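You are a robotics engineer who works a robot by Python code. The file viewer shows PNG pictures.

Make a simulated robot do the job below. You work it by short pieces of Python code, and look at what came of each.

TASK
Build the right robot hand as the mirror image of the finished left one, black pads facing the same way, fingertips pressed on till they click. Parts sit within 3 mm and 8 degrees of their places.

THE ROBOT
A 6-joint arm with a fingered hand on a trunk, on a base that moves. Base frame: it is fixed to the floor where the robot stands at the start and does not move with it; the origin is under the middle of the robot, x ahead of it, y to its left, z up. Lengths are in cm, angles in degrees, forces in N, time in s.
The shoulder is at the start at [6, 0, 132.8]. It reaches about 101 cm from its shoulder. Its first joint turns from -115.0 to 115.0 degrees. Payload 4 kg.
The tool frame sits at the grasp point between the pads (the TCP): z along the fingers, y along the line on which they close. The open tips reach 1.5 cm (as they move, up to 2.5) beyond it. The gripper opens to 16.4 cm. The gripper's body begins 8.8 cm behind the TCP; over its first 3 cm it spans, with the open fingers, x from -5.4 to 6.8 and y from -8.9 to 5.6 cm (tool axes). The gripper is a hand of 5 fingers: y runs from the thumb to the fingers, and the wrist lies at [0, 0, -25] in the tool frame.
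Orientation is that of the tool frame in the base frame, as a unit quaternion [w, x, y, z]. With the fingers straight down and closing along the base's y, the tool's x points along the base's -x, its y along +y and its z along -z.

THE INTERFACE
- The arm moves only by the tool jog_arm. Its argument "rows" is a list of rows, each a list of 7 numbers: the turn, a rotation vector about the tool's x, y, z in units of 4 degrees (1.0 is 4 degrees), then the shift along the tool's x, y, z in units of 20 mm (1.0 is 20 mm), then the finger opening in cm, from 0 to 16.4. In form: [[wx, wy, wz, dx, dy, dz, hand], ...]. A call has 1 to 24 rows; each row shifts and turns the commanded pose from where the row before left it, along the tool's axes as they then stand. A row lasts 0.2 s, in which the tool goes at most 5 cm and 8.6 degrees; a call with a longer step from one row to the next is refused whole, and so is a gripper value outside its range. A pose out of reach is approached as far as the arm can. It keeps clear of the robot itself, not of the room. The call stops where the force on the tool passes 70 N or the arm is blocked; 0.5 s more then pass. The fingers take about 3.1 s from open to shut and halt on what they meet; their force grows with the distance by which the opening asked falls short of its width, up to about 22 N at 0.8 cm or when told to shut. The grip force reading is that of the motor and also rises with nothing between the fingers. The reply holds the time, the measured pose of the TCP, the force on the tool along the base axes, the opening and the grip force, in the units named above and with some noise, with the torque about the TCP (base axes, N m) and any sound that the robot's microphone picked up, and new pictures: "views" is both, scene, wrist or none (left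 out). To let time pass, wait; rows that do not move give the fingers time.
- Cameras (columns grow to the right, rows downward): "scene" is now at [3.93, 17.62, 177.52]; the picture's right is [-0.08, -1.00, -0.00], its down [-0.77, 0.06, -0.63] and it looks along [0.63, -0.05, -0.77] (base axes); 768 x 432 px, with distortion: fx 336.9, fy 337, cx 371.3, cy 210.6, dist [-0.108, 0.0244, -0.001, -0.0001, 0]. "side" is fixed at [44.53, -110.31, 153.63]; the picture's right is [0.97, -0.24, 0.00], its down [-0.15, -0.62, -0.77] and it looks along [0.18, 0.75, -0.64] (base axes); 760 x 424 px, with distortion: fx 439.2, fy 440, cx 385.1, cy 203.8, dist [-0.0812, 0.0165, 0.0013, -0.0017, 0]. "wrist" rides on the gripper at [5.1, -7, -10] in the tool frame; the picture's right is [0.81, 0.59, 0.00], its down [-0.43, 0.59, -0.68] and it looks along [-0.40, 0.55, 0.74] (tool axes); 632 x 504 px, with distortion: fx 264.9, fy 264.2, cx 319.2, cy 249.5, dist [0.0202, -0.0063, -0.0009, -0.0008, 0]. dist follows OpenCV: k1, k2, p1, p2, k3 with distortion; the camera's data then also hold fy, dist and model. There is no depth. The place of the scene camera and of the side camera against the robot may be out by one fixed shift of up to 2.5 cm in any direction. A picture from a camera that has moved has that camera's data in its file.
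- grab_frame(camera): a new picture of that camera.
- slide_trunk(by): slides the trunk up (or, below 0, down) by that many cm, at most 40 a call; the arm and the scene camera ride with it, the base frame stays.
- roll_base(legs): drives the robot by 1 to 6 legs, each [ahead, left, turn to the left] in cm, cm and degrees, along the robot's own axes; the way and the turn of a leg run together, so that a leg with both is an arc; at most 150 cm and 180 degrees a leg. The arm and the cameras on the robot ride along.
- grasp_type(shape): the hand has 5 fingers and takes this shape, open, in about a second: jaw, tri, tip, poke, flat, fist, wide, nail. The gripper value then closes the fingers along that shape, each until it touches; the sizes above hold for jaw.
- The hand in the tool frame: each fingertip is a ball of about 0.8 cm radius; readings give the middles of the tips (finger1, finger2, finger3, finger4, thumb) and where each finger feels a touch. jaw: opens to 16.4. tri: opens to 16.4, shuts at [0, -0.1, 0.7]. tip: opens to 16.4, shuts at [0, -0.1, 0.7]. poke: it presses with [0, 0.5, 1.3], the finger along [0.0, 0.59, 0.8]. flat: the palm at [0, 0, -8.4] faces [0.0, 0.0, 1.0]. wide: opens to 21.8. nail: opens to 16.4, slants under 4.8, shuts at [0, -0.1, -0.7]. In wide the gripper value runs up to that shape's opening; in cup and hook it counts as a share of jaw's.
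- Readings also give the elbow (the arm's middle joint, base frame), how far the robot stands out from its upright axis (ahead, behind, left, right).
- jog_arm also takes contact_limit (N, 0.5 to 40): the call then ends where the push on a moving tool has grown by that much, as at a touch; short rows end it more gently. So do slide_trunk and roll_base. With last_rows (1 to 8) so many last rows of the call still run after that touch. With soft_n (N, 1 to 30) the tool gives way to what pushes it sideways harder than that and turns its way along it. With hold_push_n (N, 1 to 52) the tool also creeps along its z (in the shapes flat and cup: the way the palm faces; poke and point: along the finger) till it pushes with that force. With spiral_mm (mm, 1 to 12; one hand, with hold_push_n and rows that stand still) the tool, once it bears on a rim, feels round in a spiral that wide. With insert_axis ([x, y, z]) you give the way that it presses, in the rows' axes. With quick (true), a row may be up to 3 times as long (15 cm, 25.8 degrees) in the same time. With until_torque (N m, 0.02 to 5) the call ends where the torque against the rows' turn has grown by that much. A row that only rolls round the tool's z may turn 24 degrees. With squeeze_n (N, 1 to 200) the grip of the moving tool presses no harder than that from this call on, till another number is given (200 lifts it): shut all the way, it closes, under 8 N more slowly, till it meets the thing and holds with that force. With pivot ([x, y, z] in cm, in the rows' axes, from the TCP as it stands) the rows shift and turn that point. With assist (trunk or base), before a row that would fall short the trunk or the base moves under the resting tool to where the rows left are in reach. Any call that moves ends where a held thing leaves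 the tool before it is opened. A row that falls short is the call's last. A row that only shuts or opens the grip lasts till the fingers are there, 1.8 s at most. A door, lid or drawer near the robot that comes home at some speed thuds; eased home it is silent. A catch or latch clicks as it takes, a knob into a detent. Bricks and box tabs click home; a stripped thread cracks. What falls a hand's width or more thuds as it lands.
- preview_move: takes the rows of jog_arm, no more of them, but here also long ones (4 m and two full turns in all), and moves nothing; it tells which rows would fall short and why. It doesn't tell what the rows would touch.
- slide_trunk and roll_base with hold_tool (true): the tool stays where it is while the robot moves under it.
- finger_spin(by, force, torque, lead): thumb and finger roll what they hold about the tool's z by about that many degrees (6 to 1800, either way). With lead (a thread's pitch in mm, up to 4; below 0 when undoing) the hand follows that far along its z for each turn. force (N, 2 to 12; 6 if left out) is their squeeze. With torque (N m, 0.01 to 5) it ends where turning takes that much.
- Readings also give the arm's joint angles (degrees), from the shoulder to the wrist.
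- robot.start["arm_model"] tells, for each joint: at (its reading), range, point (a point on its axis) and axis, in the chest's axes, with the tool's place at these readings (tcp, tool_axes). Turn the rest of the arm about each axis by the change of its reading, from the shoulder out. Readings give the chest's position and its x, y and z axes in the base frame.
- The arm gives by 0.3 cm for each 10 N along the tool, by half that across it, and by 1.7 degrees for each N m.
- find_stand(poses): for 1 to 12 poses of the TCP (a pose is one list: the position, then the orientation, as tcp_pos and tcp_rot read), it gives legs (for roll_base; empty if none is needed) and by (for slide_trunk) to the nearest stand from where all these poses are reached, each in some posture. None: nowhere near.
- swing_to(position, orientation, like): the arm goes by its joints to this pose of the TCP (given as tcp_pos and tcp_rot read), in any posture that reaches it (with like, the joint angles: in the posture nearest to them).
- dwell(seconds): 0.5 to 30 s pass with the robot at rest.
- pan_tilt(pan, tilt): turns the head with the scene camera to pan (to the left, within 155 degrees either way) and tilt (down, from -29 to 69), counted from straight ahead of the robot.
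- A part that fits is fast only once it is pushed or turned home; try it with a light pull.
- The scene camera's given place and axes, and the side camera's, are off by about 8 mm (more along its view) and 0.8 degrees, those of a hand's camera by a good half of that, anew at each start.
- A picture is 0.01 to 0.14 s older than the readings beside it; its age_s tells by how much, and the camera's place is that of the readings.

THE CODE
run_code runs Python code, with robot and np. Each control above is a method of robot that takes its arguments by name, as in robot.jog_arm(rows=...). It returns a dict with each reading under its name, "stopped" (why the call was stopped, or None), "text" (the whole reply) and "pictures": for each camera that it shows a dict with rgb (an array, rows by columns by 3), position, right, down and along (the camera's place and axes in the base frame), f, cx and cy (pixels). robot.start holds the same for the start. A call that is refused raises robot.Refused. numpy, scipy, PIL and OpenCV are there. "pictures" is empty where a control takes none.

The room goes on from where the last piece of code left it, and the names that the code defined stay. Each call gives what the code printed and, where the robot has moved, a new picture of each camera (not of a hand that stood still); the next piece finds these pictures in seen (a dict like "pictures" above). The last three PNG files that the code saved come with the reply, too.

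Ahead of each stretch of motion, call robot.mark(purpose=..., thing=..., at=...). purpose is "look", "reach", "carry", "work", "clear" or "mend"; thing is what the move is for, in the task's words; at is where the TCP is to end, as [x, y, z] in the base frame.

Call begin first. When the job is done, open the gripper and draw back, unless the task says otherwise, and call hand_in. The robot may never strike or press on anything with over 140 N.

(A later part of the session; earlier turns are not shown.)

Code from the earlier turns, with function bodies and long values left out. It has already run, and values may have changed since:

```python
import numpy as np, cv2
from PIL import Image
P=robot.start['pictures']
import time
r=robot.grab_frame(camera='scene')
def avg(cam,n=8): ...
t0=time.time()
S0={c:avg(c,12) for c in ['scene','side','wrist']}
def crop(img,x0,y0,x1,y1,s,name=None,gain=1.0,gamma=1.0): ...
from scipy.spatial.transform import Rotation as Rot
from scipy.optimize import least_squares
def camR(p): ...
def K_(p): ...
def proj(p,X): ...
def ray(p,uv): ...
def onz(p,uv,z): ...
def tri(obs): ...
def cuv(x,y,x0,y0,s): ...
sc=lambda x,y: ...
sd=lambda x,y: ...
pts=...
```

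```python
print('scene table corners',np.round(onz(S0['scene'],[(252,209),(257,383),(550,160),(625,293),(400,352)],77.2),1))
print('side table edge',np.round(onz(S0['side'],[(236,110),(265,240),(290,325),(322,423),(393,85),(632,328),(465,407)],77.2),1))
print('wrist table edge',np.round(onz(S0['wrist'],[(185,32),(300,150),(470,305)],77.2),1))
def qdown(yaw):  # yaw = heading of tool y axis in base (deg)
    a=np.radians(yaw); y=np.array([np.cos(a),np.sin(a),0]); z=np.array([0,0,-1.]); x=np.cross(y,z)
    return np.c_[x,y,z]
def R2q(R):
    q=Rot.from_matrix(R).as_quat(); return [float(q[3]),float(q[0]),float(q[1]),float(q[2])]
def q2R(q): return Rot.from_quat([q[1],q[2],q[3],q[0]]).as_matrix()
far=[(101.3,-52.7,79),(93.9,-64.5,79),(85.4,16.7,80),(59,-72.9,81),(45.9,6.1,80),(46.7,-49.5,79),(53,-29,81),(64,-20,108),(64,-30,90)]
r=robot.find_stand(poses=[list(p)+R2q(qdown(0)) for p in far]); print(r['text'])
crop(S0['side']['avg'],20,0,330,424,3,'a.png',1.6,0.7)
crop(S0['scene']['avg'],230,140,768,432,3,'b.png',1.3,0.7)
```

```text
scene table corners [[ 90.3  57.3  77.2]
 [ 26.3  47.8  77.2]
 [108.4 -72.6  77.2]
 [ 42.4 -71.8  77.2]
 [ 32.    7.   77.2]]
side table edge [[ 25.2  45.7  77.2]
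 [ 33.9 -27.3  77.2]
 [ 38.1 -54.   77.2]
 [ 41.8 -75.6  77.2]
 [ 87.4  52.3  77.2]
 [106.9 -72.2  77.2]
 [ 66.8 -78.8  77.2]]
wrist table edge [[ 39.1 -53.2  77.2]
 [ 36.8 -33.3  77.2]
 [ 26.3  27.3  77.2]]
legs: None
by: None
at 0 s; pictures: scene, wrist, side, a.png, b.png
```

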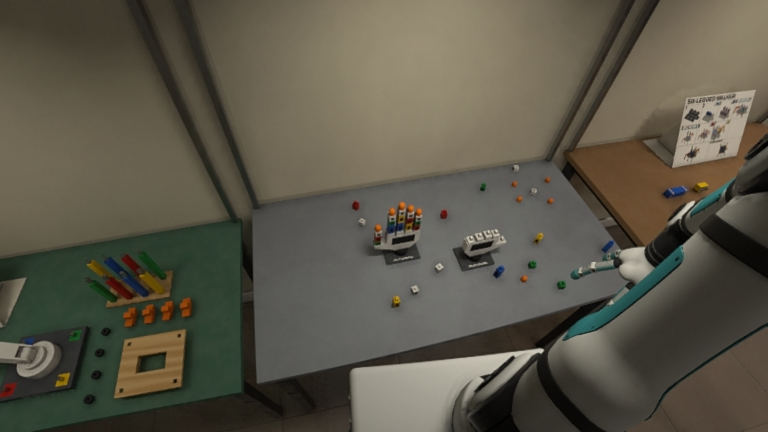

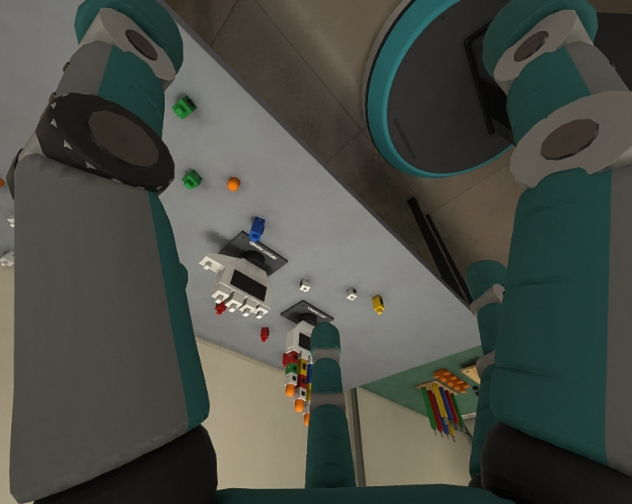

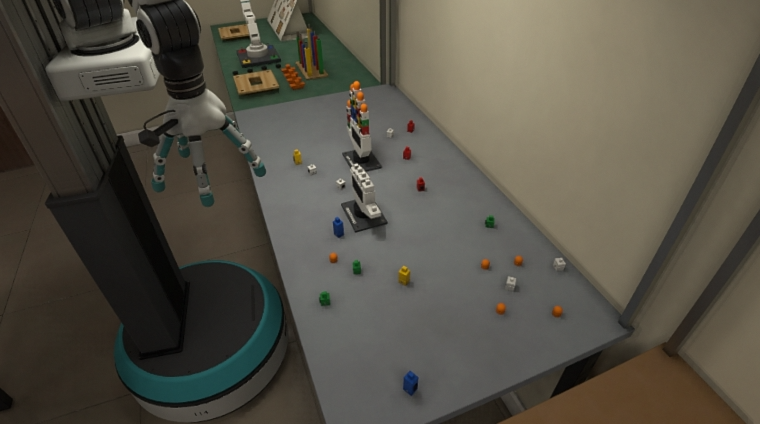

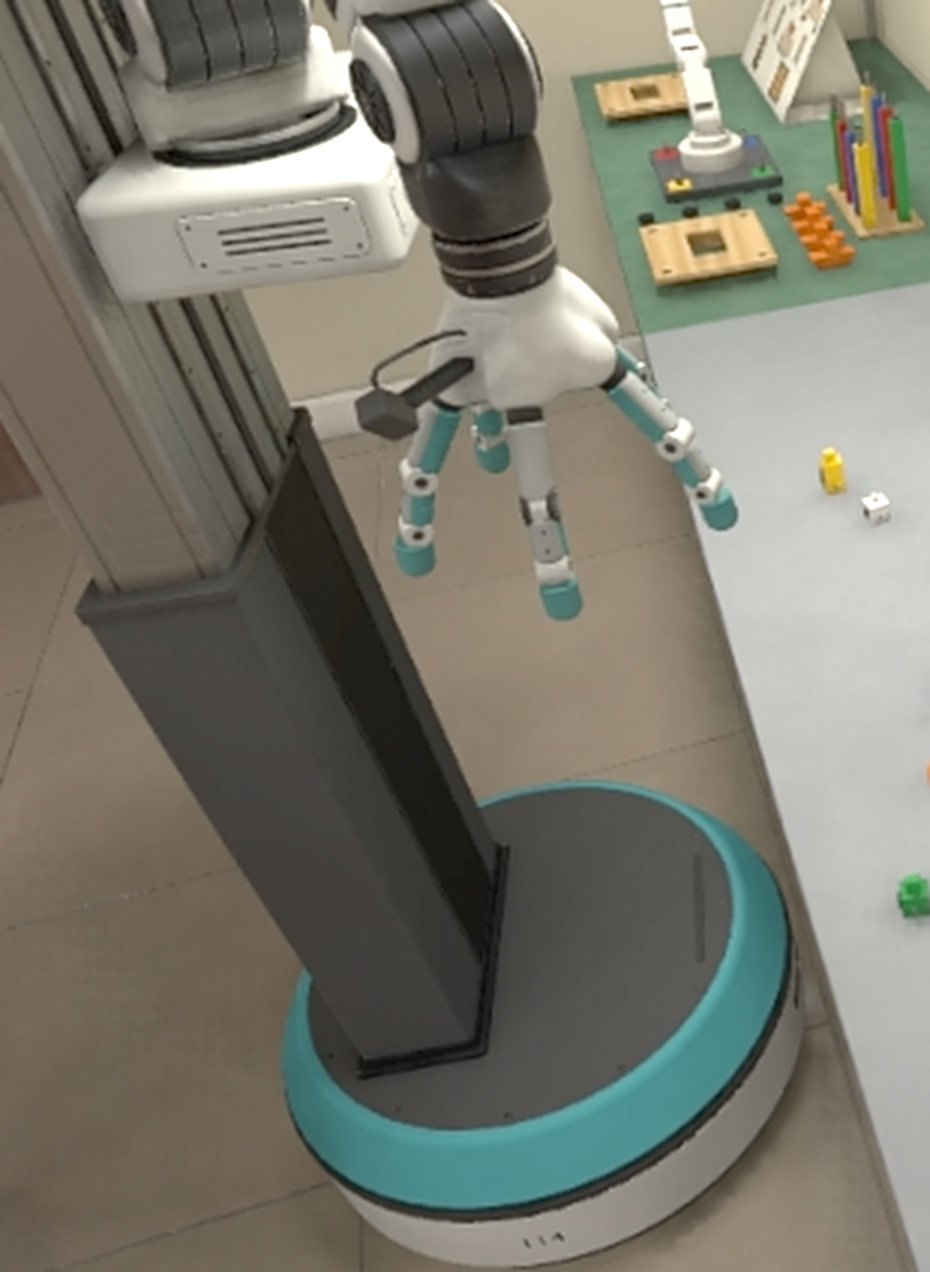

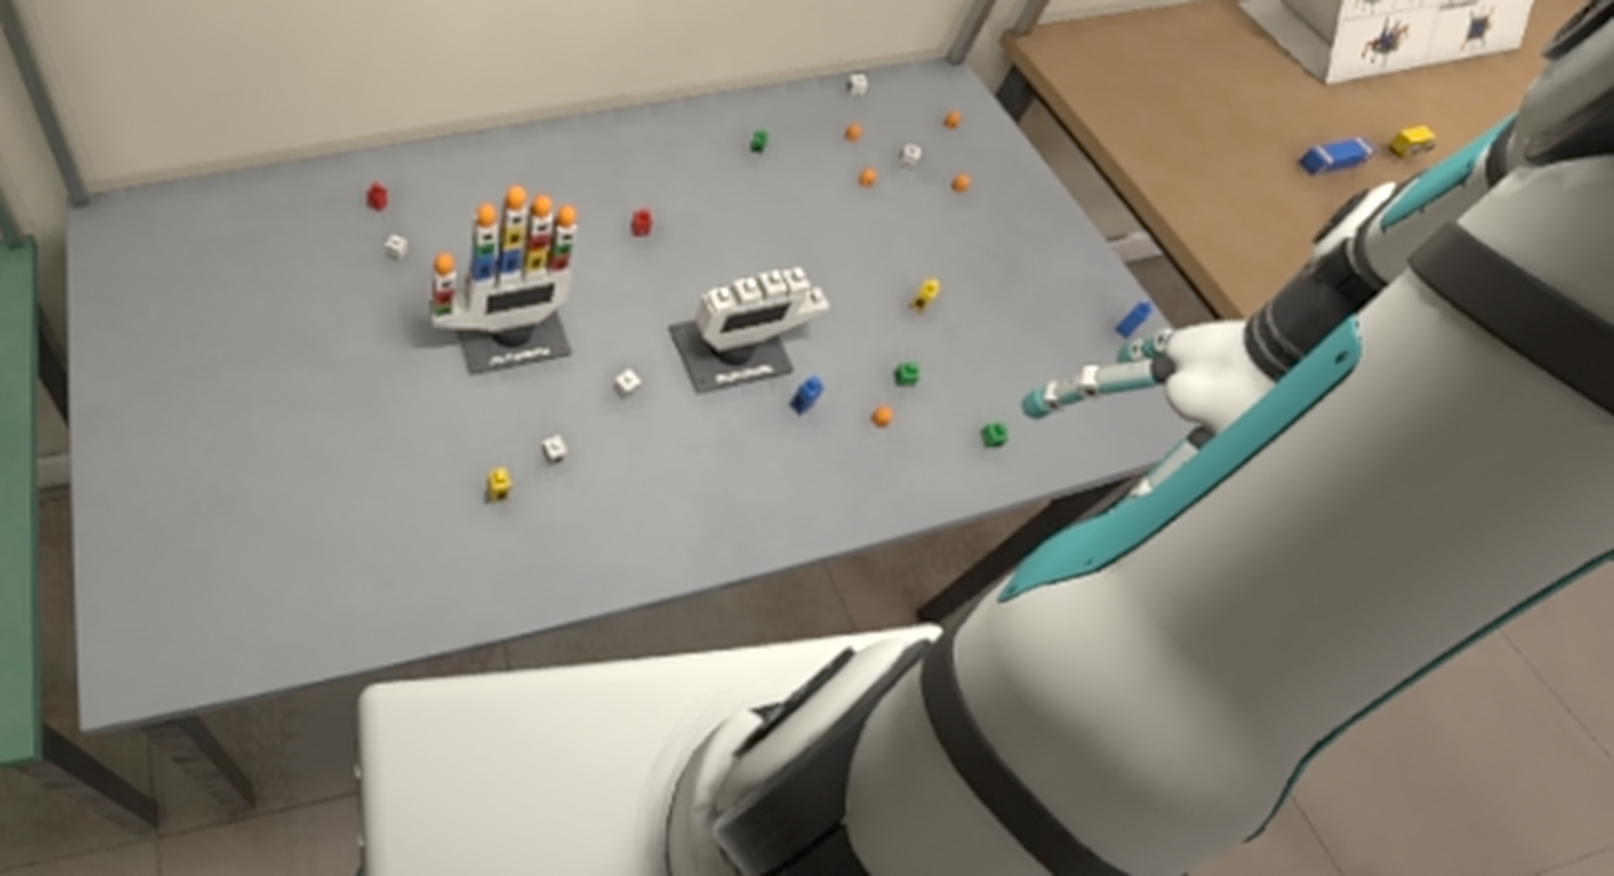

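```python
wr=lambda x,y:cuv(x,y,165,160,5)
# rough joint adjustment of the cameras
import copy
obs={k:{'scene':a,'side':b} for k,(a,b) in pts.items()}
obs['redB']={'side':sd(508,333),'wrist':wr(497,871)}
for k,uv in dict(grA=(135,97),orA=(343,120),blueA=(459,345),whiteC=(701,625),whiteB=(933,668),yelA=(1066,722),Llit=(625,1153),Lring=(671,1230)).items(): obs[k]['wrist']=wr(*uv)
obs['grB']['wrist']=cuv(369,213,0,0,2)
s9=lambda x,y:cuv(x,y,345,190,9); d8=lambda x,y:cuv(x,y,285,70,8)
obs['RplFL']={'scene':s9(1057,728),'side':d8(449,1074),'wrist':wr(615,506)}
obs['RplFR']={'scene':s9(1345,659),'side':d8(564,1292),'wrist':wr(387,357)}
obs['LplFL']={'scene':s9(376,672),'side':d8(457,663),'wrist':wr(846,794)}
obs['LplBR']={'side':d8(775,774),'wrist':wr(578,771)}
obs['pegT']={'scene':s9(1421,425),'side':d8(716,1098),'wrist':wr(207,538)}
obs['pegI']={'scene':s9(1362,366),'side':d8(666,885),'wrist':wr(268,706)}
obs['pegM']={'scene':s9(1295,374),'side':d8(632,824),'wrist':wr(338,750)}
obs['pegR']={'scene':s9(1218,397),'side':d8(604,785),'wrist':wr(404,774)}
obs['pegL']={'scene':s9(1140,426),'side':d8(571,757),'wrist':wr(470,787)}
names=list(obs)
def adj(p,d):
    q=dict(p); R=camR(p); R2=Rot.from_rotvec(np.radians(d[3:6])).as_matrix()@R
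    q['right'],q['down'],q['along']=R2; q['position']=p['position']+d[:3]; return q
cams=['scene','side','wrist']; sig={'scene':(1.3,0.6),'side':(1.3,0.6),'wrist':(0.3,0.3)}
X0=np.array([tri([(S0[c],uv) for c,uv in obs[k].items()])[0] for k in names])
def res(v):
    r=[];C={c:adj(S0[c],v[6*i:6*i+6]) for i,c in enumerate(cams)};X=v[18:].reshape(-1,3)
    for i,c in enumerate(cams): r+=list(v[6*i:6*i+3]/sig[c][0])+list(v[6*i+3:6*i+6]/sig[c][1])
    for k,x in zip(names,X):
        for c,uv in obs[k].items(): r+=list((proj(C[c],x)[0]-uv)/0.35)
    zo=[X[names.index(k)][2] for k in ['orA','orB','orC','orD','orE']]; r+=list((zo-np.mean(zo))/0.08)
    zo=[X[names.index(k)][2] for k in ['whiteA','whiteB','whiteC','whiteD','whiteE']]; r+=list((zo-np.mean(zo))/0.1)
    return np.array(r)
sol=least_squares(res,np.r_[np.zeros(18),X0.ravel()],loss='soft_l1')
print(np.round(sol.x[:18].reshape(3,6),2),np.sqrt(np.mean(sol.fun**2)))
C0={c:adj(S0[c],sol.x[6*i:6*i+6]) for i,c in enumerate(cams)}
XP=dict(zip(names,sol.x[18:].reshape(-1,3)))
for k in names: print(k,np.round(XP[k],2))
def tile(p,X,half_cm=3.2,size=240,gain=1.3,gamma=0.7):
    uv=proj(p,X)[0]; d=(np.asarray(X)-p['position'])@camR(p)[2]; h=half_cm*p['f']/d
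    up=proj(p,np.asarray(X)+[0,0,1])[0]-uv; a=np.arctan2(up[0],-up[1]); s=2*h/size
    c,sn=np.cos(a)*s,np.sin(a)*s
    M=np.array([[c,-sn,0],[sn,c,0]]); M[:,2]=uv-M[:,:2]@[size/2,size/2]
    im=cv2.warpAffine(p.get('avg',p['rgb']).astype(np.float32),M,(size,size),flags=cv2.INTER_LANCZOS4|cv2.WARP_INVERSE_MAP)
    return (255*np.clip(im*gain/255,0,1)**gamma).astype(np.uint8)
segs=['blueA','blueB','yelA','yelB','redA','redB','redC','grA','grB','grC','whiteA','whiteB','whiteC','whiteD','whiteE']
for j,nm in enumerate(['a.png','b.png','c.png']):
    cols=[]
    for k in segs[5*j:5*j+5]:
        ts=[]
        for c in cams:
            t=tile(C0[c],XP[k],size=260); v=C0[c]['position']-XP[k]
            cv2.putText(t,f"{k} {c} az{np.degrees(np.arctan2(v[1],v[0])):.0f}",(3,16),0,0.55,(255,255,0),1); ts.append(t)
        cols.append(np.vstack(ts))
    Image.fromarray(np.hstack(cols)).save(nm)
```

```text
[[-1.2   0.97 -0.39  0.27 -0.44  0.33]
 [-1.33  2.05  2.01  0.06 -0.28 -0.32]
 [ 0.1  -0.11 -0.04  0.17 -0.07  0.06]] 0.40984816042015854
redA [83.41 16.98 80.65]
whiteA [75.67 15.1  80.59]
redC [ 76.7  -15.13  80.88]
yelA [44.25  6.73 81.37]
whiteB [47.96  0.32 80.58]
whiteC [55.01 -8.85 80.57]
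blueA [ 51.26 -27.87  81.71]
orA [ 48.61 -36.23  80.21]
grA [ 53.31 -40.82  80.48]
grB [ 44.88 -47.97  80.53]
yelB [ 62.9  -46.59  81.3 ]
blueB [ 57.07 -71.3   81.53]
grC [ 89.37 -33.99  80.56]
orB [ 82.44 -46.94  80.2 ]
orC [ 90.42 -47.92  80.21]
orD [ 80.43 -59.45  80.2 ]
orE [ 91.82 -63.21  80.21]
whiteD [ 85.46 -54.03  80.58]
whiteE [ 99.11 -51.63  80.55]
Lmid [ 63.2    4.2  103.76]
Lring [ 63.51   1.45 101.78]
Llit [63.94 -1.3  99.48]
redB [77.38  0.94 81.14]
RplFL [ 53.71 -16.58  79.64]
RplFR [ 55.42 -28.18  79.75]
LplFL [58.17  8.08 79.7 ]
LplBR [68.56 -2.3  79.72]
pegT [ 60.07 -29.88  88.17]
pegI [ 59.53 -25.88  93.22]
pegM [ 59.07 -23.12  93.64]
pegR [ 58.75 -20.41  93.27]
pegL [ 58.26 -17.72  92.6 ]
at 0 s; pictures: a.png, b.png, c.png
```

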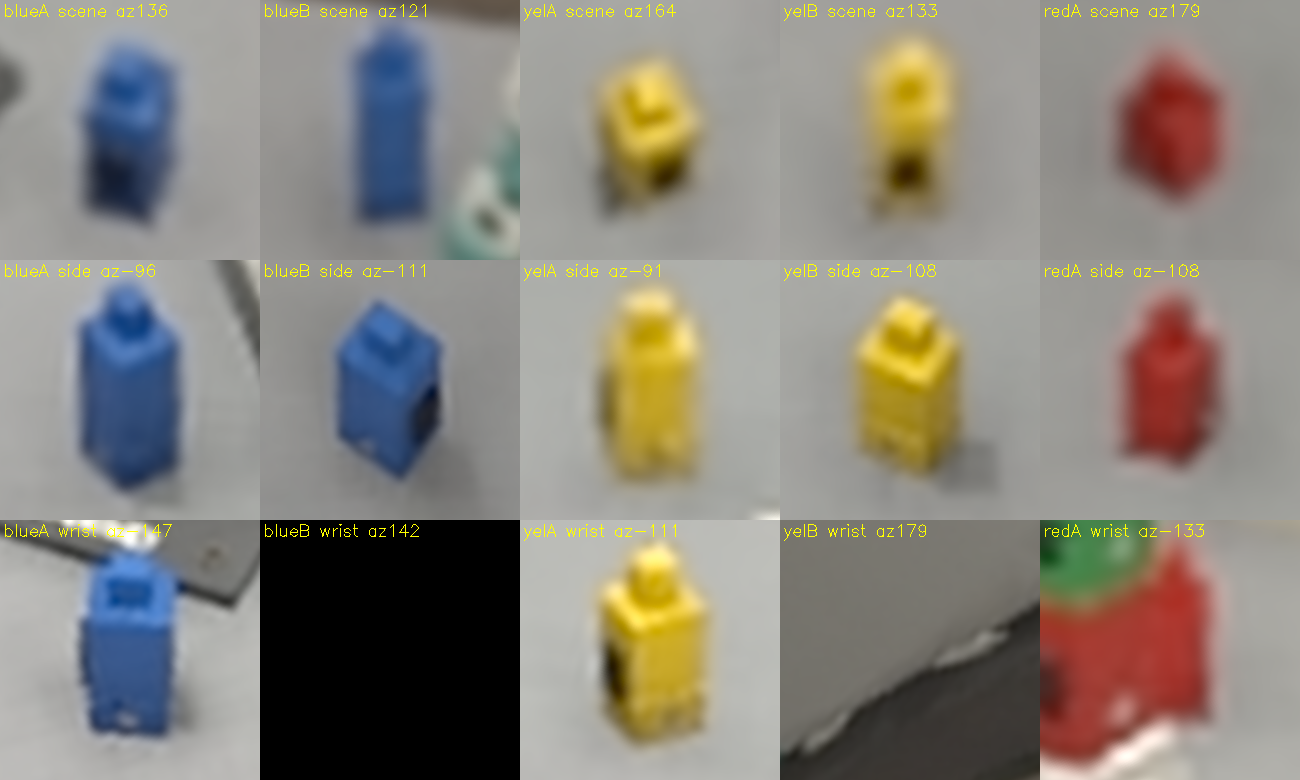

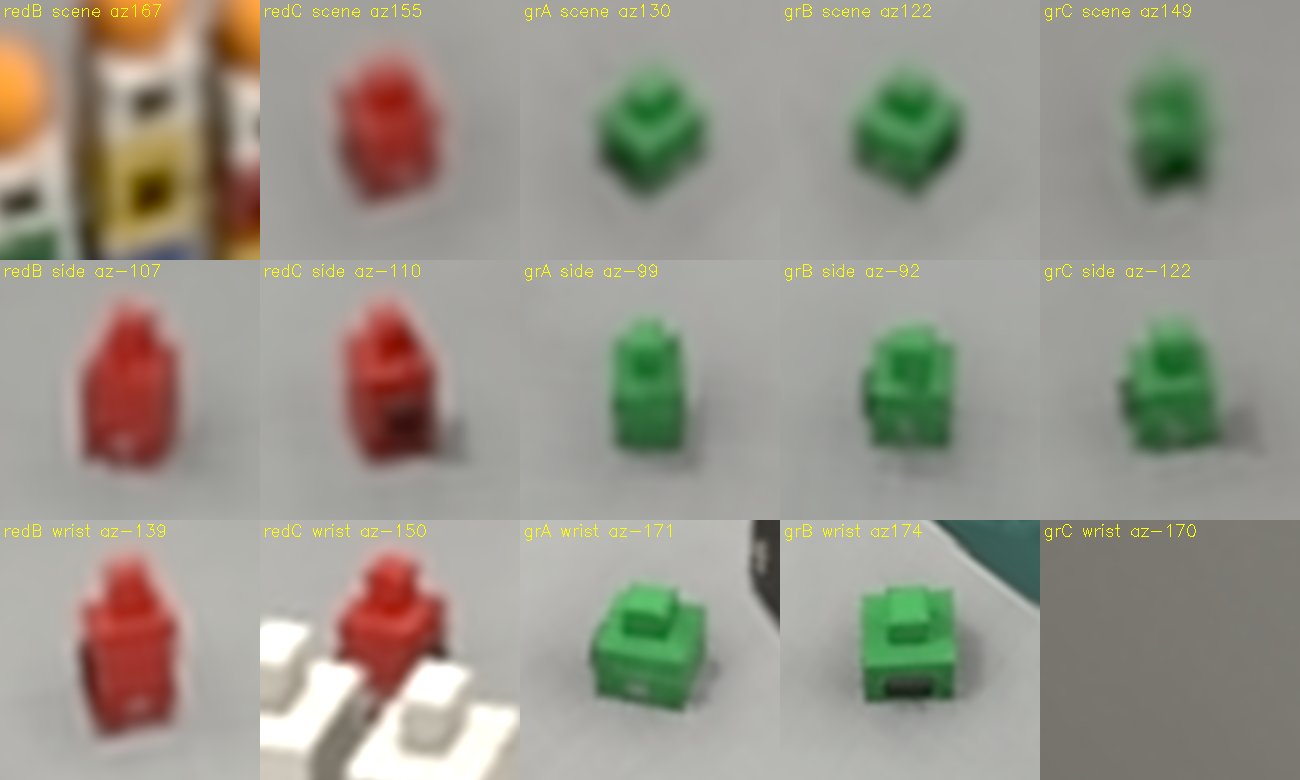

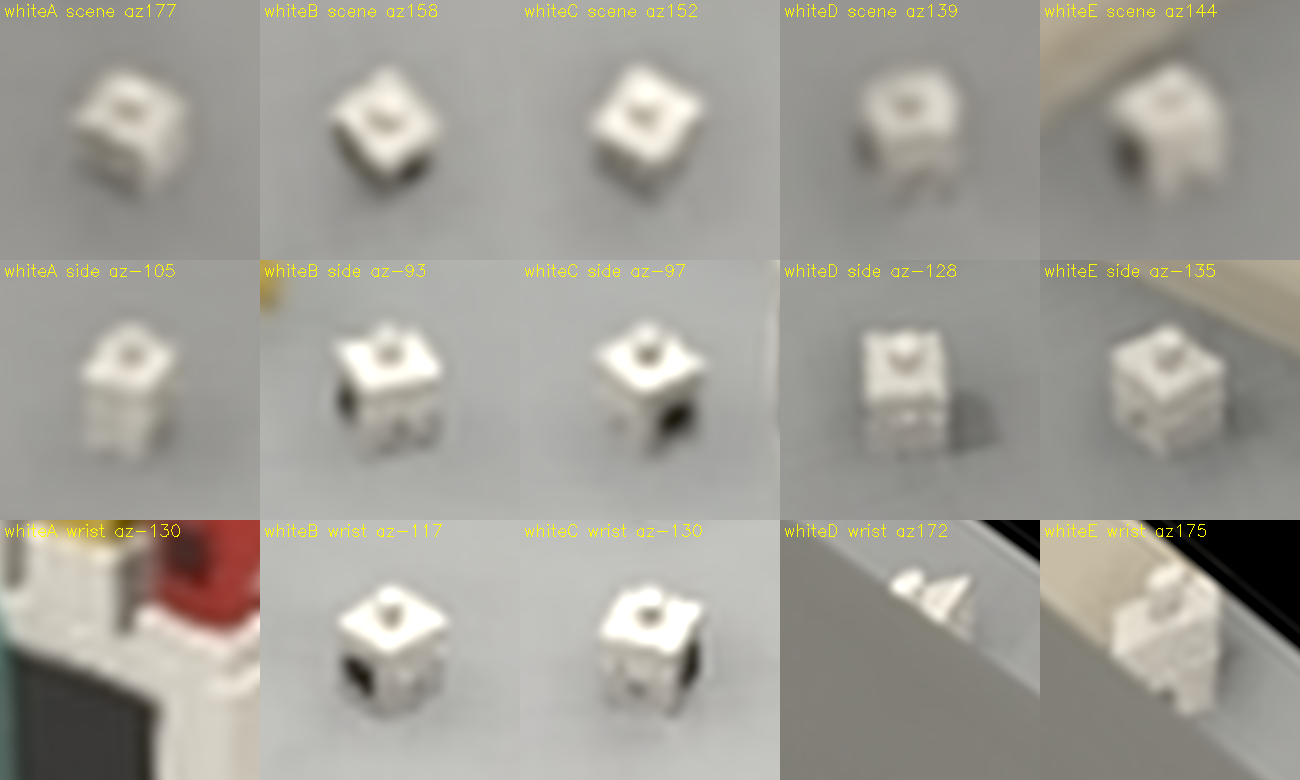

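```python
ZT=79.3
print('left foot (wrist)',np.round(onz(C0['wrist'],[(411,198),(470,303)],3),1))
print('feet scene',np.round(onz(C0['scene'],[(537,345),(312,408),(281,414),(570,318)],2),1))
print('corners scene',np.round(onz(C0['scene'],[(252,209),(257,383),(550,160),(625,293),(400,352)],ZT),1))
print('side edge',np.round(onz(C0['side'],[(236,110),(265,240),(290,325),(322,423),(393,85),(632,328),(465,407)],ZT),1))
for i in range(4):
    p=robot.grab_frame(camera='wrist')['pictures']['wrist']; print(p['position'],p['along'],p['rgb'].mean())
im=crop(S0['side']['avg'],480,200,680,400,6,None,1.5,0.75); Image.fromarray(im).save('a.png')
im=crop(S0['scene']['avg'],490,130,640,230,8,None,1.5,0.75); Image.fromarray(im).save('b.png')
```

```text
left foot (wrist) [[ 29.1  40.7   3. ]
 [ 29.8 151.5   3. ]]
feet scene [[ 46.7 -74.    2. ]
 [ 28.   42.6   2. ]
 [ 26.2  57.    2. ]
 [ 58.8 -98.6   2. ]]
corners scene [[ 85.8  56.1  79.3]
 [ 23.9  47.   79.3]
 [104.3 -70.5  79.3]
 [ 39.9 -70.   79.3]
 [ 29.6   7.3  79.3]]
side edge [[ 25.   47.5  79.3]
 [ 33.1 -25.4  79.3]
 [ 37.1 -52.1  79.3]
 [ 40.6 -73.6  79.3]
 [ 87.   53.4  79.3]
 [105.5 -70.8  79.3]
 [ 65.6 -77.   79.3]]
[ 23.94 -45.56 120.22] [ 0.4     0.5474 -0.7351] 64.85066095706918
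[ 23.94 -45.56 120.22] [ 0.4     0.5474 -0.7351] 67.2921218856741
[ 23.94 -45.56 120.22] [ 0.4     0.5474 -0.7351] 69.41384012289866
[ 23.94 -45.56 120.22] [ 0.4     0.5474 -0.7351] 70.12158428772352
at 0 s; pictures: a.png, b.png
```

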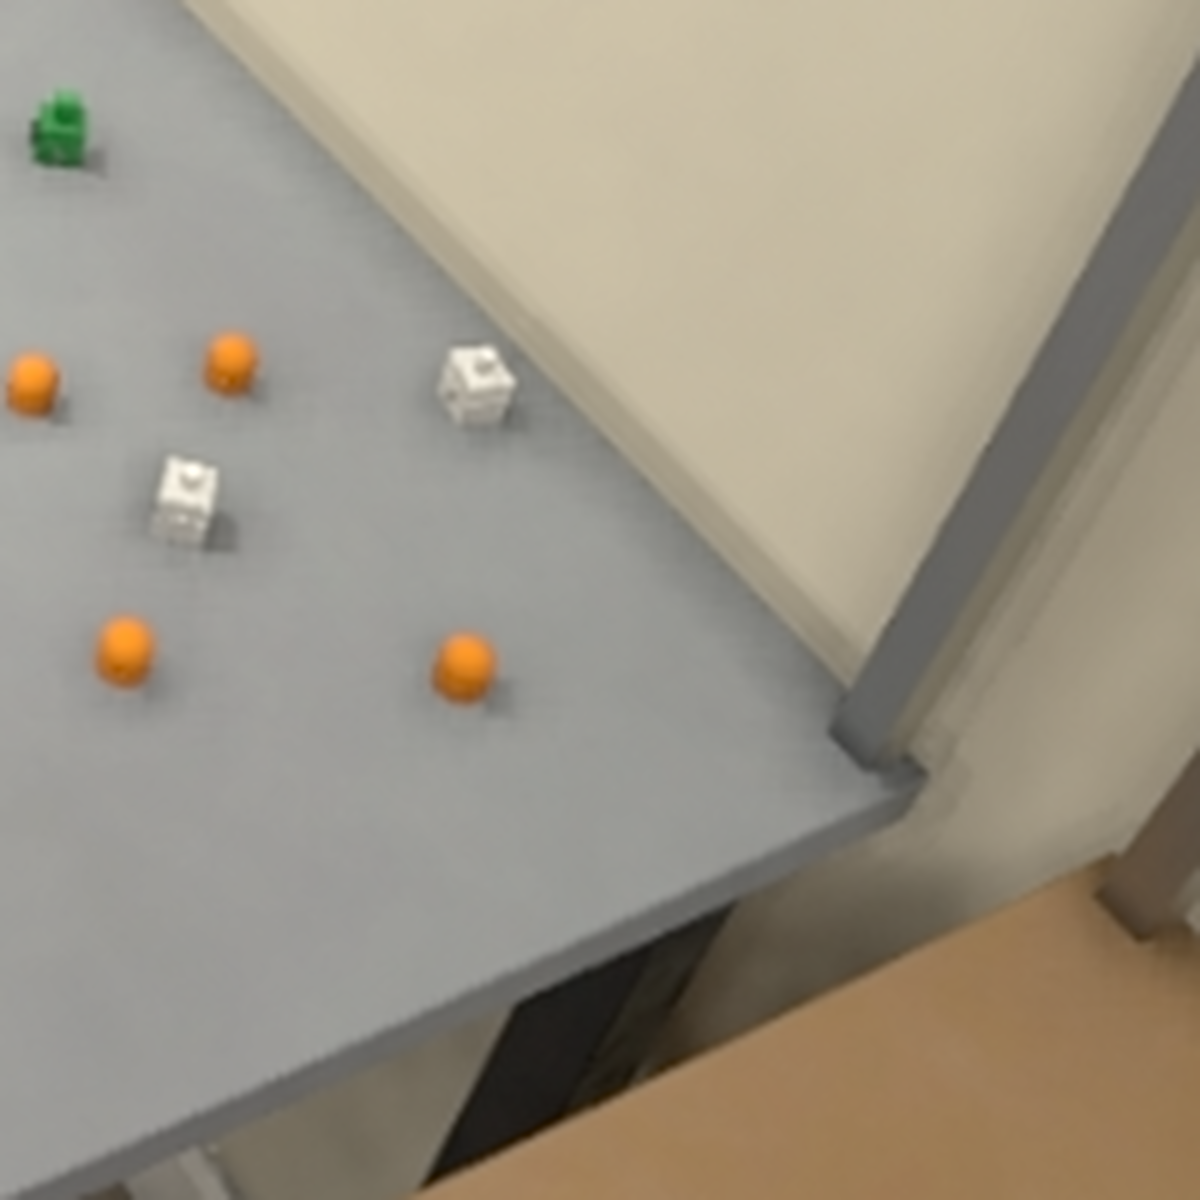

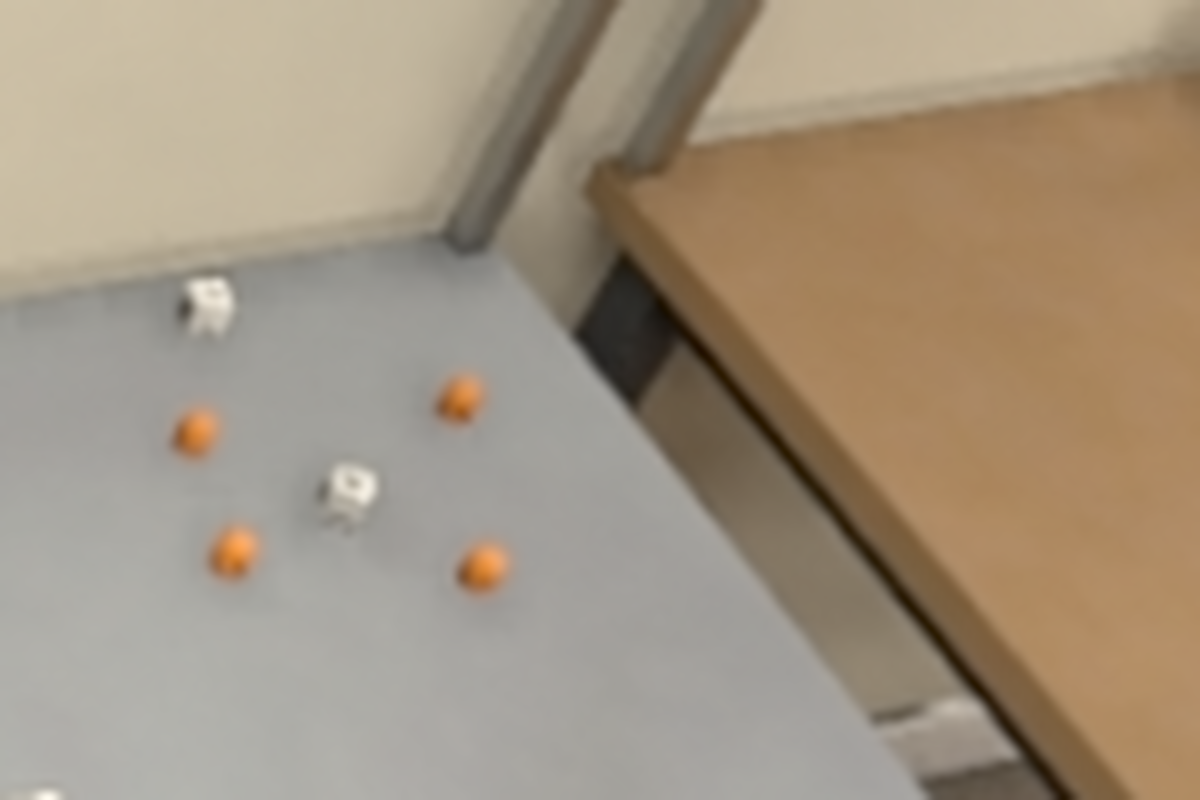

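```python
print('wall foot',np.round(onz(C0['scene'],[cuv(930,782,490,130,8),cuv(1012,760,490,130,8)],0),1))
LOG=[]
def note(r,tag=''):
    global LAST
    LAST=r; LOG.append((tag,{k:v for k,v in r.items() if k!='pictures'})); return r
robot.mark(purpose='reach',thing='green segment for the thumb',at=[44.9,-48.0,81.4])
r=note(robot.roll_base(legs=[[18,-17,0]]),'roll'); print(r['text'])
r=note(robot.grasp_type(shape='tri'),'tri'); print(r['text'])
r=note(robot.slide_trunk(by=-9),'trunk'); print(r['text'])
```

```text
wall foot [[ 118.2 -155.     0. ]
 [ 119.8 -164.2    0. ]]
t: 2.2
tcp_pos: [46.87, -55.67, 110.18]
tcp_rot: [0.0, 0.0, 1.0, 0.001]
contact_force: [0.2, 0.2, -0.2]
torque: [-0.01, 0.02, -0.01]
width: 16.4
grasp_force: 0.1
shape: jaw
fingertips: [[8.5, -2.82, 0.73], [5.32, 7.28, 0.68], [-5.32, 7.4, 0.67], [-8.49, -2.8, 0.71], [-0.02, -9.01, 0.66]]
joint angles: [59.3, 21.4, 0.0, 119.8, 0.0, 38.9, -149.3]
elbow: [32.17, -31.1, 164.26]
trunk travel left (down, up): [-85.6, 13.4]
robot x, y, heading: [17.93, -17.25, 0.0]
stands out: [38.6, 32.4, 30.8, 48.5]
chest position: [18.04, -17.03, 132.71]
chest axes: [[1.0, -0.0013, -0.0008], [0.0013, 1.0, 0.0008], [0.0008, -0.0008, 1.0]]
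head pan, tilt: [-4.8, 50.7]
t: 3.1
tcp_pos: [46.83, -55.65, 110.23]
tcp_rot: [0.0, 0.0, 1.0, 0.001]
contact_force: [-0.4, 0.0, 0.6]
torque: [0.02, 0.01, 0.0]
width: 16.4
grasp_force: 0.0
shape: tri
fingertips: [[10.9, -3.48, -0.67], [5.32, 7.28, 0.68], [-5.32, 7.4, 0.67], [-10.88, -3.49, -0.63], [-0.02, -9.01, 0.66]]
joint angles: [59.3, 21.3, 0.0, 119.8, 0.0, 38.9, -149.3]
elbow: [32.17, -31.1, 164.26]
trunk travel left (down, up): [-85.6, 13.4]
robot x, y, heading: [17.93, -17.25, 0.0]
stands out: [41.1, 32.4, 30.8, 48.5]
chest position: [18.01, -17.0, 132.71]
chest axes: [[1.0, -0.0013, -0.0005], [0.0013, 1.0, 0.0006], [0.0005, -0.0006, 1.0]]
head pan, tilt: [-4.8, 50.7]
t: 4.8
tcp_pos: [46.79, -55.57, 101.23]
tcp_rot: [0.0, 0.0, 1.0, 0.001]
contact_force: [-0.3, -0.5, -0.7]
torque: [0.0, 0.01, -0.03]
width: 16.36
grasp_force: 0.1
shape: tri
fingertips: [[11.32, -3.68, -1.12], [5.32, 7.28, 0.68], [-5.32, 7.4, 0.67], [-11.32, -3.74, -1.07], [-0.02, -9.01, 0.66]]
joint angles: [59.3, 21.4, 0.0, 119.8, 0.0, 38.8, -149.3]
elbow: [32.17, -31.21, 155.36]
trunk travel left (down, up): [-76.6, 22.4]
robot x, y, heading: [17.93, -17.25, 0.0]
stands out: [41.5, 32.4, 30.8, 48.5]
chest position: [17.96, -16.96, 123.85]
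chest axes: [[1.0, -0.0013, -0.0005], [0.0013, 1.0, 0.0005], [0.0005, -0.0005, 1.0]]
head pan, tilt: [-4.8, 50.7]
at 5 s; pictures: scene, wrist, side
```

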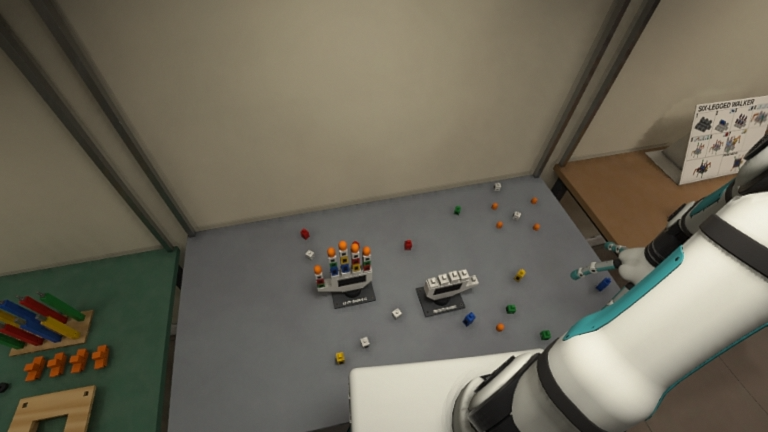

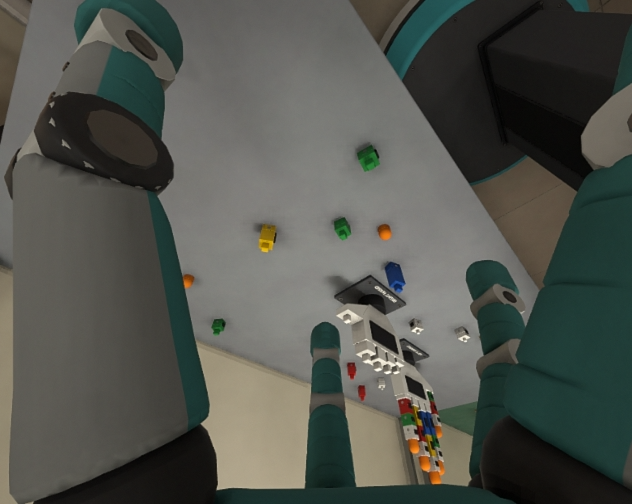

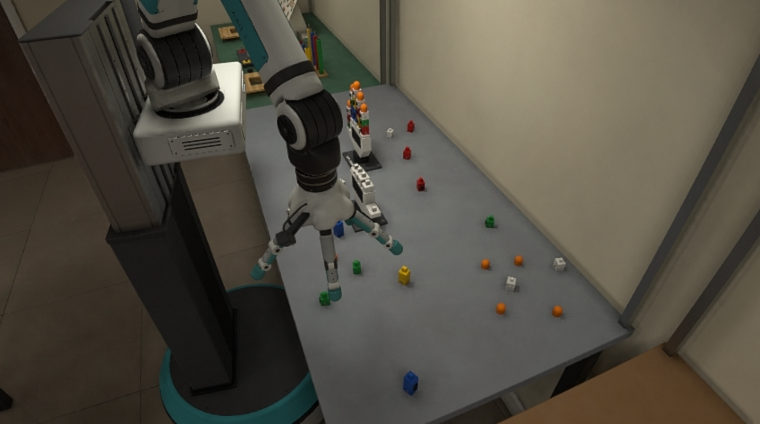

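```python
from scipy.spatial.transform import Slerp
VIEWS=[dict(tag='start',cam=S0['wrist'],tcp=np.array(robot.start['tcp_pos']),R=q2R(robot.start['tcp_rot']),tips=robot.start['fingertips'])]
def snap(tag,n=4):
    p=avg('wrist',n)
    v=dict(tag=tag,cam=p,tcp=np.array(LAST['tcp_pos']),R=q2R(LAST['tcp_rot']),tips=np.array(LAST['fingertips']),cmd=(CMD['p'].copy(),CMD['R'].copy()),joints=LAST['joint angles'])
    VIEWS.append(v); return v
CMD=dict(p=np.mean([LAST['tcp_pos'],[46.85,-55.66,101.2]],0),R=q2R(LAST['tcp_rot']),w=16.4)
def yawof(R): return np.degrees(np.arctan2(R[1,1],R[0,1]))
def plan(wps,v=4.0,w=8.0,blend=3.0,ease=True):
    """wps: list of (pos, R or None, opening or None). R/opening are interpolated between the waypoints that give them."""
    Ps=[CMD['p']]+[np.array(x[0],float) for x in wps]
    L=np.array([max(np.linalg.norm(Ps[i+1]-Ps[i]),1e-4) for i in range(len(Ps)-1)]); S=np.r_[0,np.cumsum(L)]
    s=np.linspace(0,S[-1],1500); Pd=np.array([np.interp(s,S,[p[k] for p in Ps]) for k in range(3)]).T
    for i in range(1,len(Ps)-1):
        b=min(blend,0.48*L[i-1],0.48*L[i]); m=np.abs(s-S[i])<b
        if m.any():
            A=Ps[i]+(Ps[i-1]-Ps[i])/L[i-1]*b; B=Ps[i]+(Ps[i+1]-Ps[i])/L[i]*b; t=((s[m]-S[i]+b)/(2*b))[:,None]
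            Pd[m]=(1-t)**2*A+2*t*(1-t)*Ps[i]+t*t*B
    ks=[0];Rs=[CMD['R']]; kw=[0];Ws=[CMD['w']]
    for i,x in enumerate(wps):
        if x[1] is not None: ks.append(S[i+1]);Rs.append(x[1])
        if x[2] is not None: kw.append(S[i+1]);Ws.append(x[2])
    if ks[-1]<S[-1]: ks.append(S[-1]);Rs.append(Rs[-1])
    sl=Slerp(ks,Rot.from_matrix(Rs)); Rd=sl(np.clip(s,0,ks[-1])); Wd=np.interp(s,kw,Ws)
    dp=np.linalg.norm(np.diff(Pd,axis=0),axis=1); da=np.degrees((Rd[:-1].inv()*Rd[1:]).magnitude())
    c=np.r_[0,np.cumsum(np.maximum.reduce([dp/v,da/w,np.abs(np.diff(Wd))/1.0,np.full(len(dp),1e-9)]))]
    T=c[-1]
    if ease and T>1.2:
        n=int(np.ceil(T+1.0)); st=np.ones(n); st[0]=0.5; st[-1]=0.5
        if n>=5: n+=1; st=np.ones(n); st[0]=0.45;st[1]=0.85;st[-2]=0.7;st[-1]=0.3
    else: n=int(np.ceil(T)); st=np.ones(max(n,1))
    u=np.cumsum(st)/st.sum()*T; sk=np.interp(u,c,s); sk[-1]=S[-1]
    poses=[(np.array([np.interp(x,s,Pd[:,k]) for k in range(3)]),sl(min(x,ks[-1])).as_matrix(),float(np.interp(x,kw,Ws))) for x in sk]
    return poses
def torows(poses,p=None,R=None):
    p=CMD['p'] if p is None else p; R=CMD['R'] if R is None else R; rows=[]
    for q,Q,w in poses:
        rows.append([float(x) for x in np.r_[np.degrees(Rot.from_matrix(R.T@Q).as_rotvec())/4,R.T@(q-p)/2,np.clip(w,0,16.4)]]); p,R=q,Q
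    return rows
def brief(r):
    R=q2R(r['tcp_rot']); e=np.degrees(Rot.from_matrix(R@CMD['R'].T).as_rotvec())
    print('t',r['t'],'tcp',r['tcp_pos'],'d',np.round(np.array(r['tcp_pos'])-CMD['p'],2),'yaw %.1f'%yawof(R),'dR',np.round(e,2),'F',r['contact_force'],'w',r['width'],'g',r['grasp_force'],'stop',r['stopped'])
    known=('t:','tcp_','contact_force','torque','width','grasp_force','shape','fingertips','joint angles','elbow','trunk travel','robot x','stands out','chest','head pan')
    for l in r['text'].split('\n'):
        if not l.startswith(known): print('   |',l)
def run(poses,tag='',quiet=False,**kw):
    for i in range(0,len(poses),24):
        ch=poses[i:i+24]; r=note(robot.jog_arm(rows=torows(ch),**kw),tag)
        CMD.update(p=ch[-1][0].copy(),R=ch[-1][1].copy(),w=ch[-1][2])
        if not quiet or r['stopped']: brief(r)
        if r['stopped']:
            CMD.update(p=np.array(r['tcp_pos']),R=q2R(r['tcp_rot'])); break
    return r
v=snap('standA'); S1={c:avg(c,6) for c in ['scene']}
print(v['cam']['position'])
ps=plan([([44.9,-48.0,87.0],qdown(-6),5.0)])
print(len(ps)); print(robot.preview_move(rows=torows(ps))['text'])
r=run(ps,'hover grB'); print(r['text'])
v=snap('hover grB'); crop(v['cam']['avg'],0,0,632,504,2,'a.png',1.2,0.8)
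sdv=avg('side',3); crop(sdv['avg'],230,120,430,340,5,'b.png',1.3,0.75)
```

```text
[ 41.74 -62.57 111.17]
15
every row is in reach
fingertips at the last pose, as now bent (base frame): [[42.4, -36.3, 88.1], [52.7, -43.5, 86.3], [51.5, -54.0, 86.3], [40.0, -58.8, 88.1], [35.9, -47.0, 86.3]]
t 8.9 tcp [44.84, -47.91, 87.07] d [-0.06  0.09  0.07] yaw -6.2 dR [ 0.02  0.32 -0.16] F [0.0, -0.4, -0.4] w 4.98 g 0.2 stop None
   | joints allow a turn about the tool's z of: [220.0, -120.0]
t: 8.9
tcp_pos: [44.84, -47.91, 87.07]
tcp_rot: [-0.002, 0.744, 0.668, -0.002]
contact_force: [0.0, -0.4, -0.4]
torque: [-0.01, 0.01, -0.03]
width: 4.98
grasp_force: 0.2
shape: tri
fingertips: [[11.32, -3.68, -1.12], [1.99, 2.67, 0.72], [-1.92, 2.67, 0.67], [-11.32, -3.74, -1.07], [0.08, -3.27, 0.69]]
joint angles: [55.8, 35.6, 0.0, 130.2, -0.7, 14.3, -49.1]
elbow: [37.3, -36.81, 150.37]
joints allow a turn about the tool's z of: [220.0, -120.0]
trunk travel left (down, up): [-76.6, 22.4]
robot x, y, heading: [17.93, -17.25, 0.0]
stands out: [33.8, 32.4, 30.8, 43.1]
chest position: [17.98, -16.97, 123.85]
chest axes: [[1.0, -0.0013, -0.0006], [0.0013, 1.0, 0.0006], [0.0006, -0.0006, 1.0]]
head pan, tilt: [-4.8, 50.7]
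at 9 s; pictures: scene, wrist, side, a.png, b.png
```

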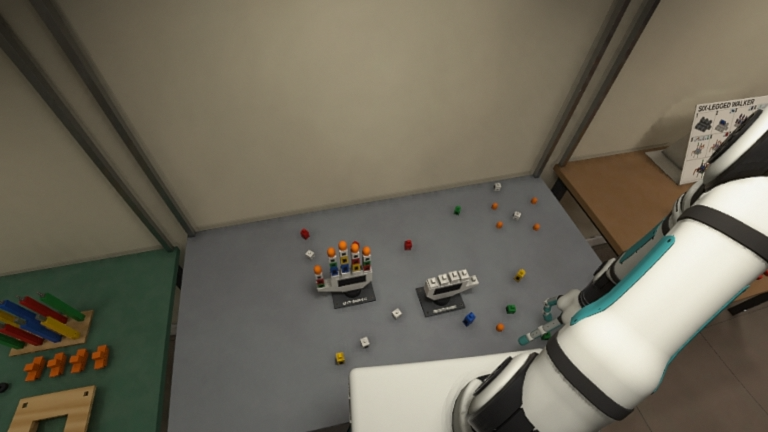

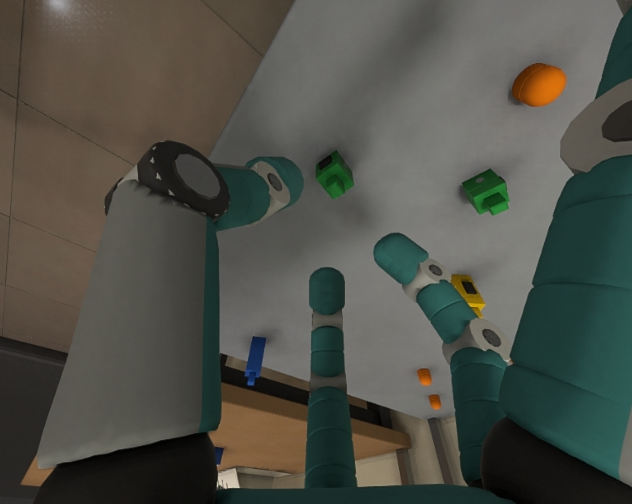

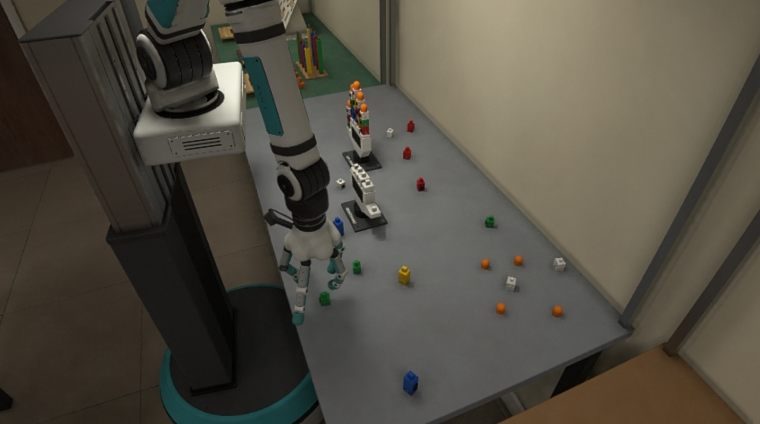

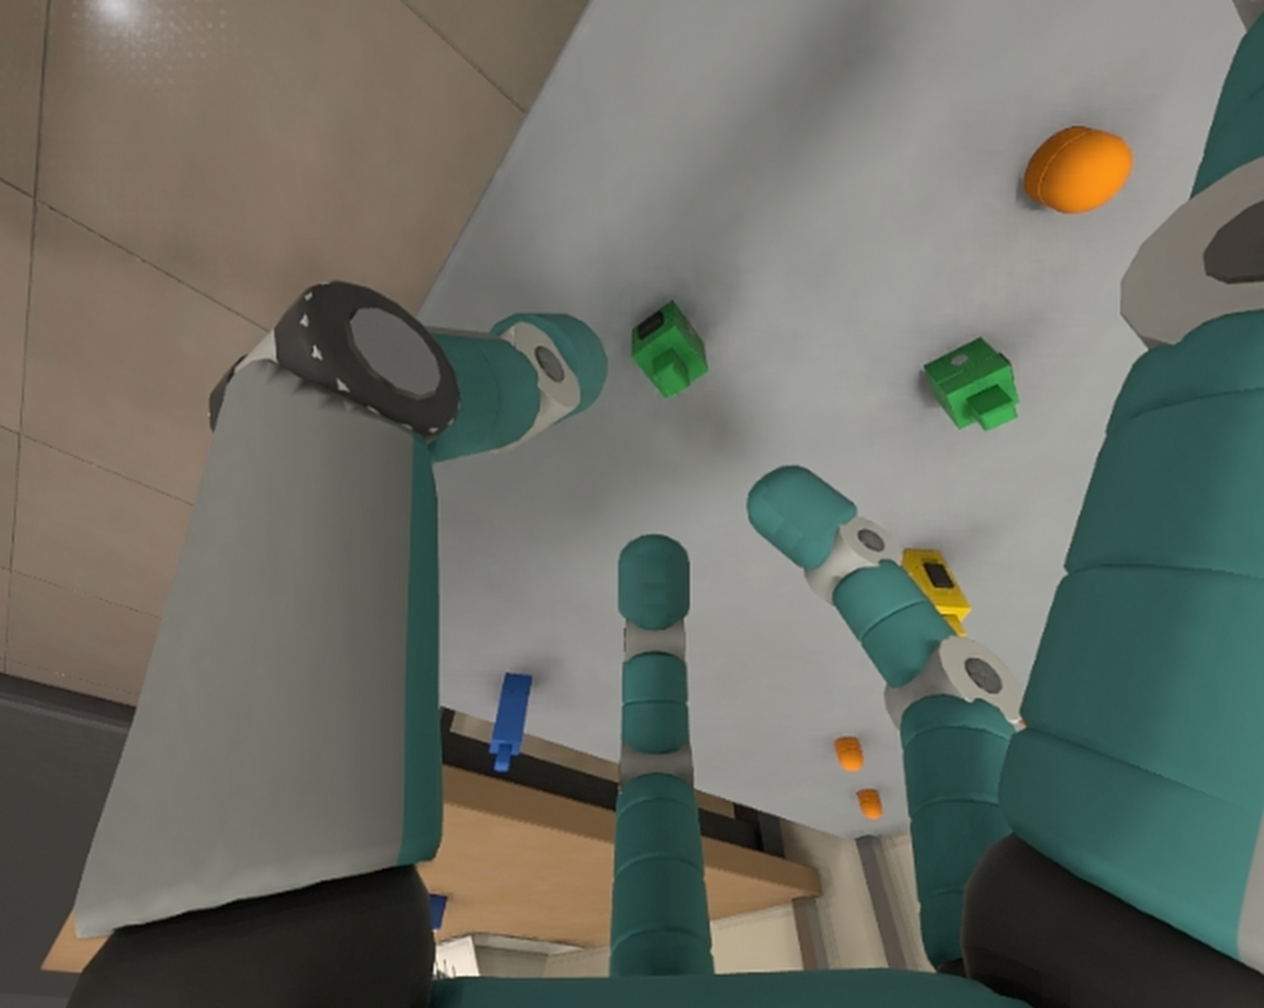

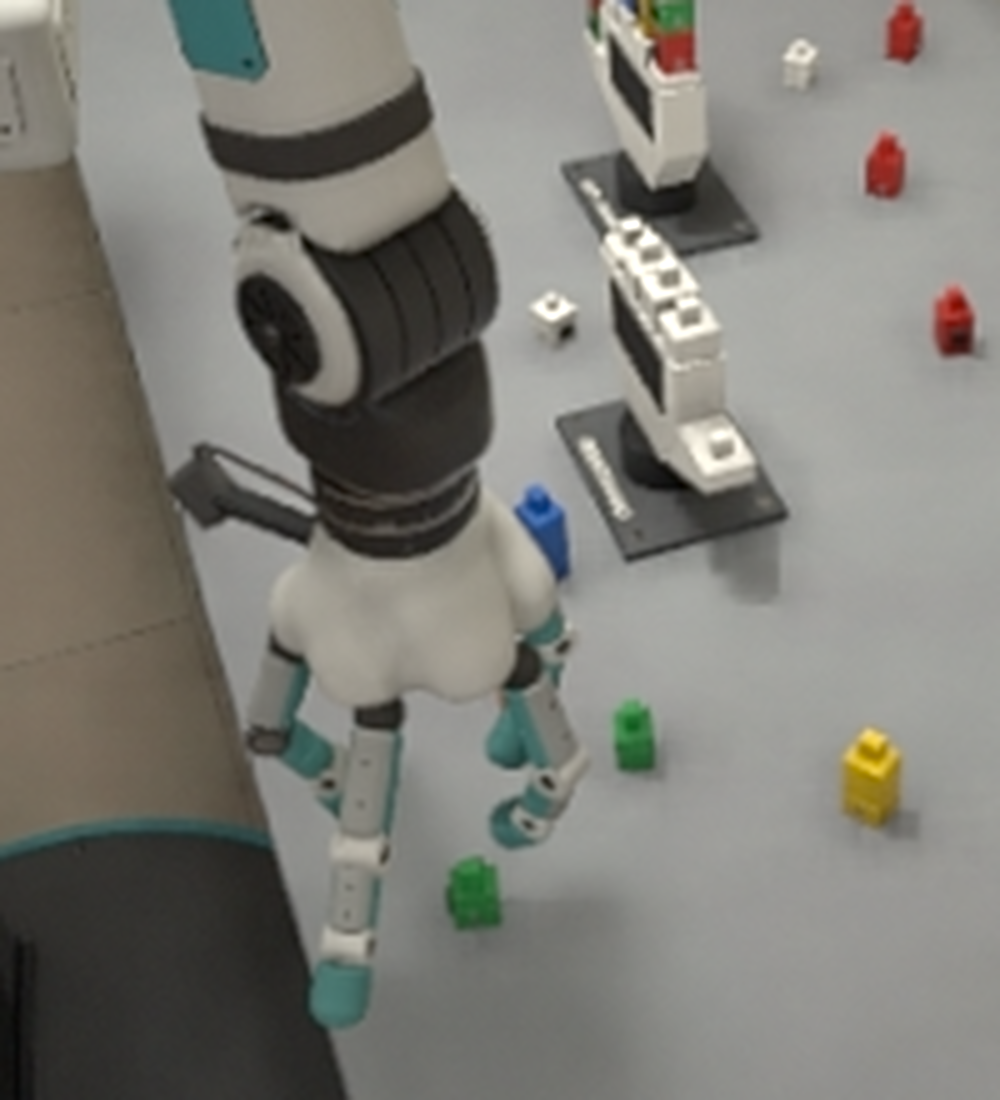

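```python
v=VIEWS[-1]; print(v['cam']['position'],v['tcp'])
a=crop(v['cam']['avg'],305,142,365,207,10,None,1.5,0.7); b=crop(v['cam']['avg'],455,160,515,225,10,None,1.5,0.7)
c=crop(v['cam']['avg'],508,52,568,117,10,None,1.2,0.8); d=crop(VIEWS[1]['cam']['avg'],253,220,283,252,20,None,1.2,0.8); d=cv2.resize(d,(600,650))
Image.fromarray(np.vstack([np.hstack([a,b]),np.hstack([c,d])])).save('a.png')
crop(VIEWS[1]['cam']['avg'],325,255,480,490,6,'b.png',1.2,0.8)
```

```text
[ 38.53 -42.1   97.13] [ 44.84 -47.91  87.07]
at 9 s; pictures: a.png, b.png
```

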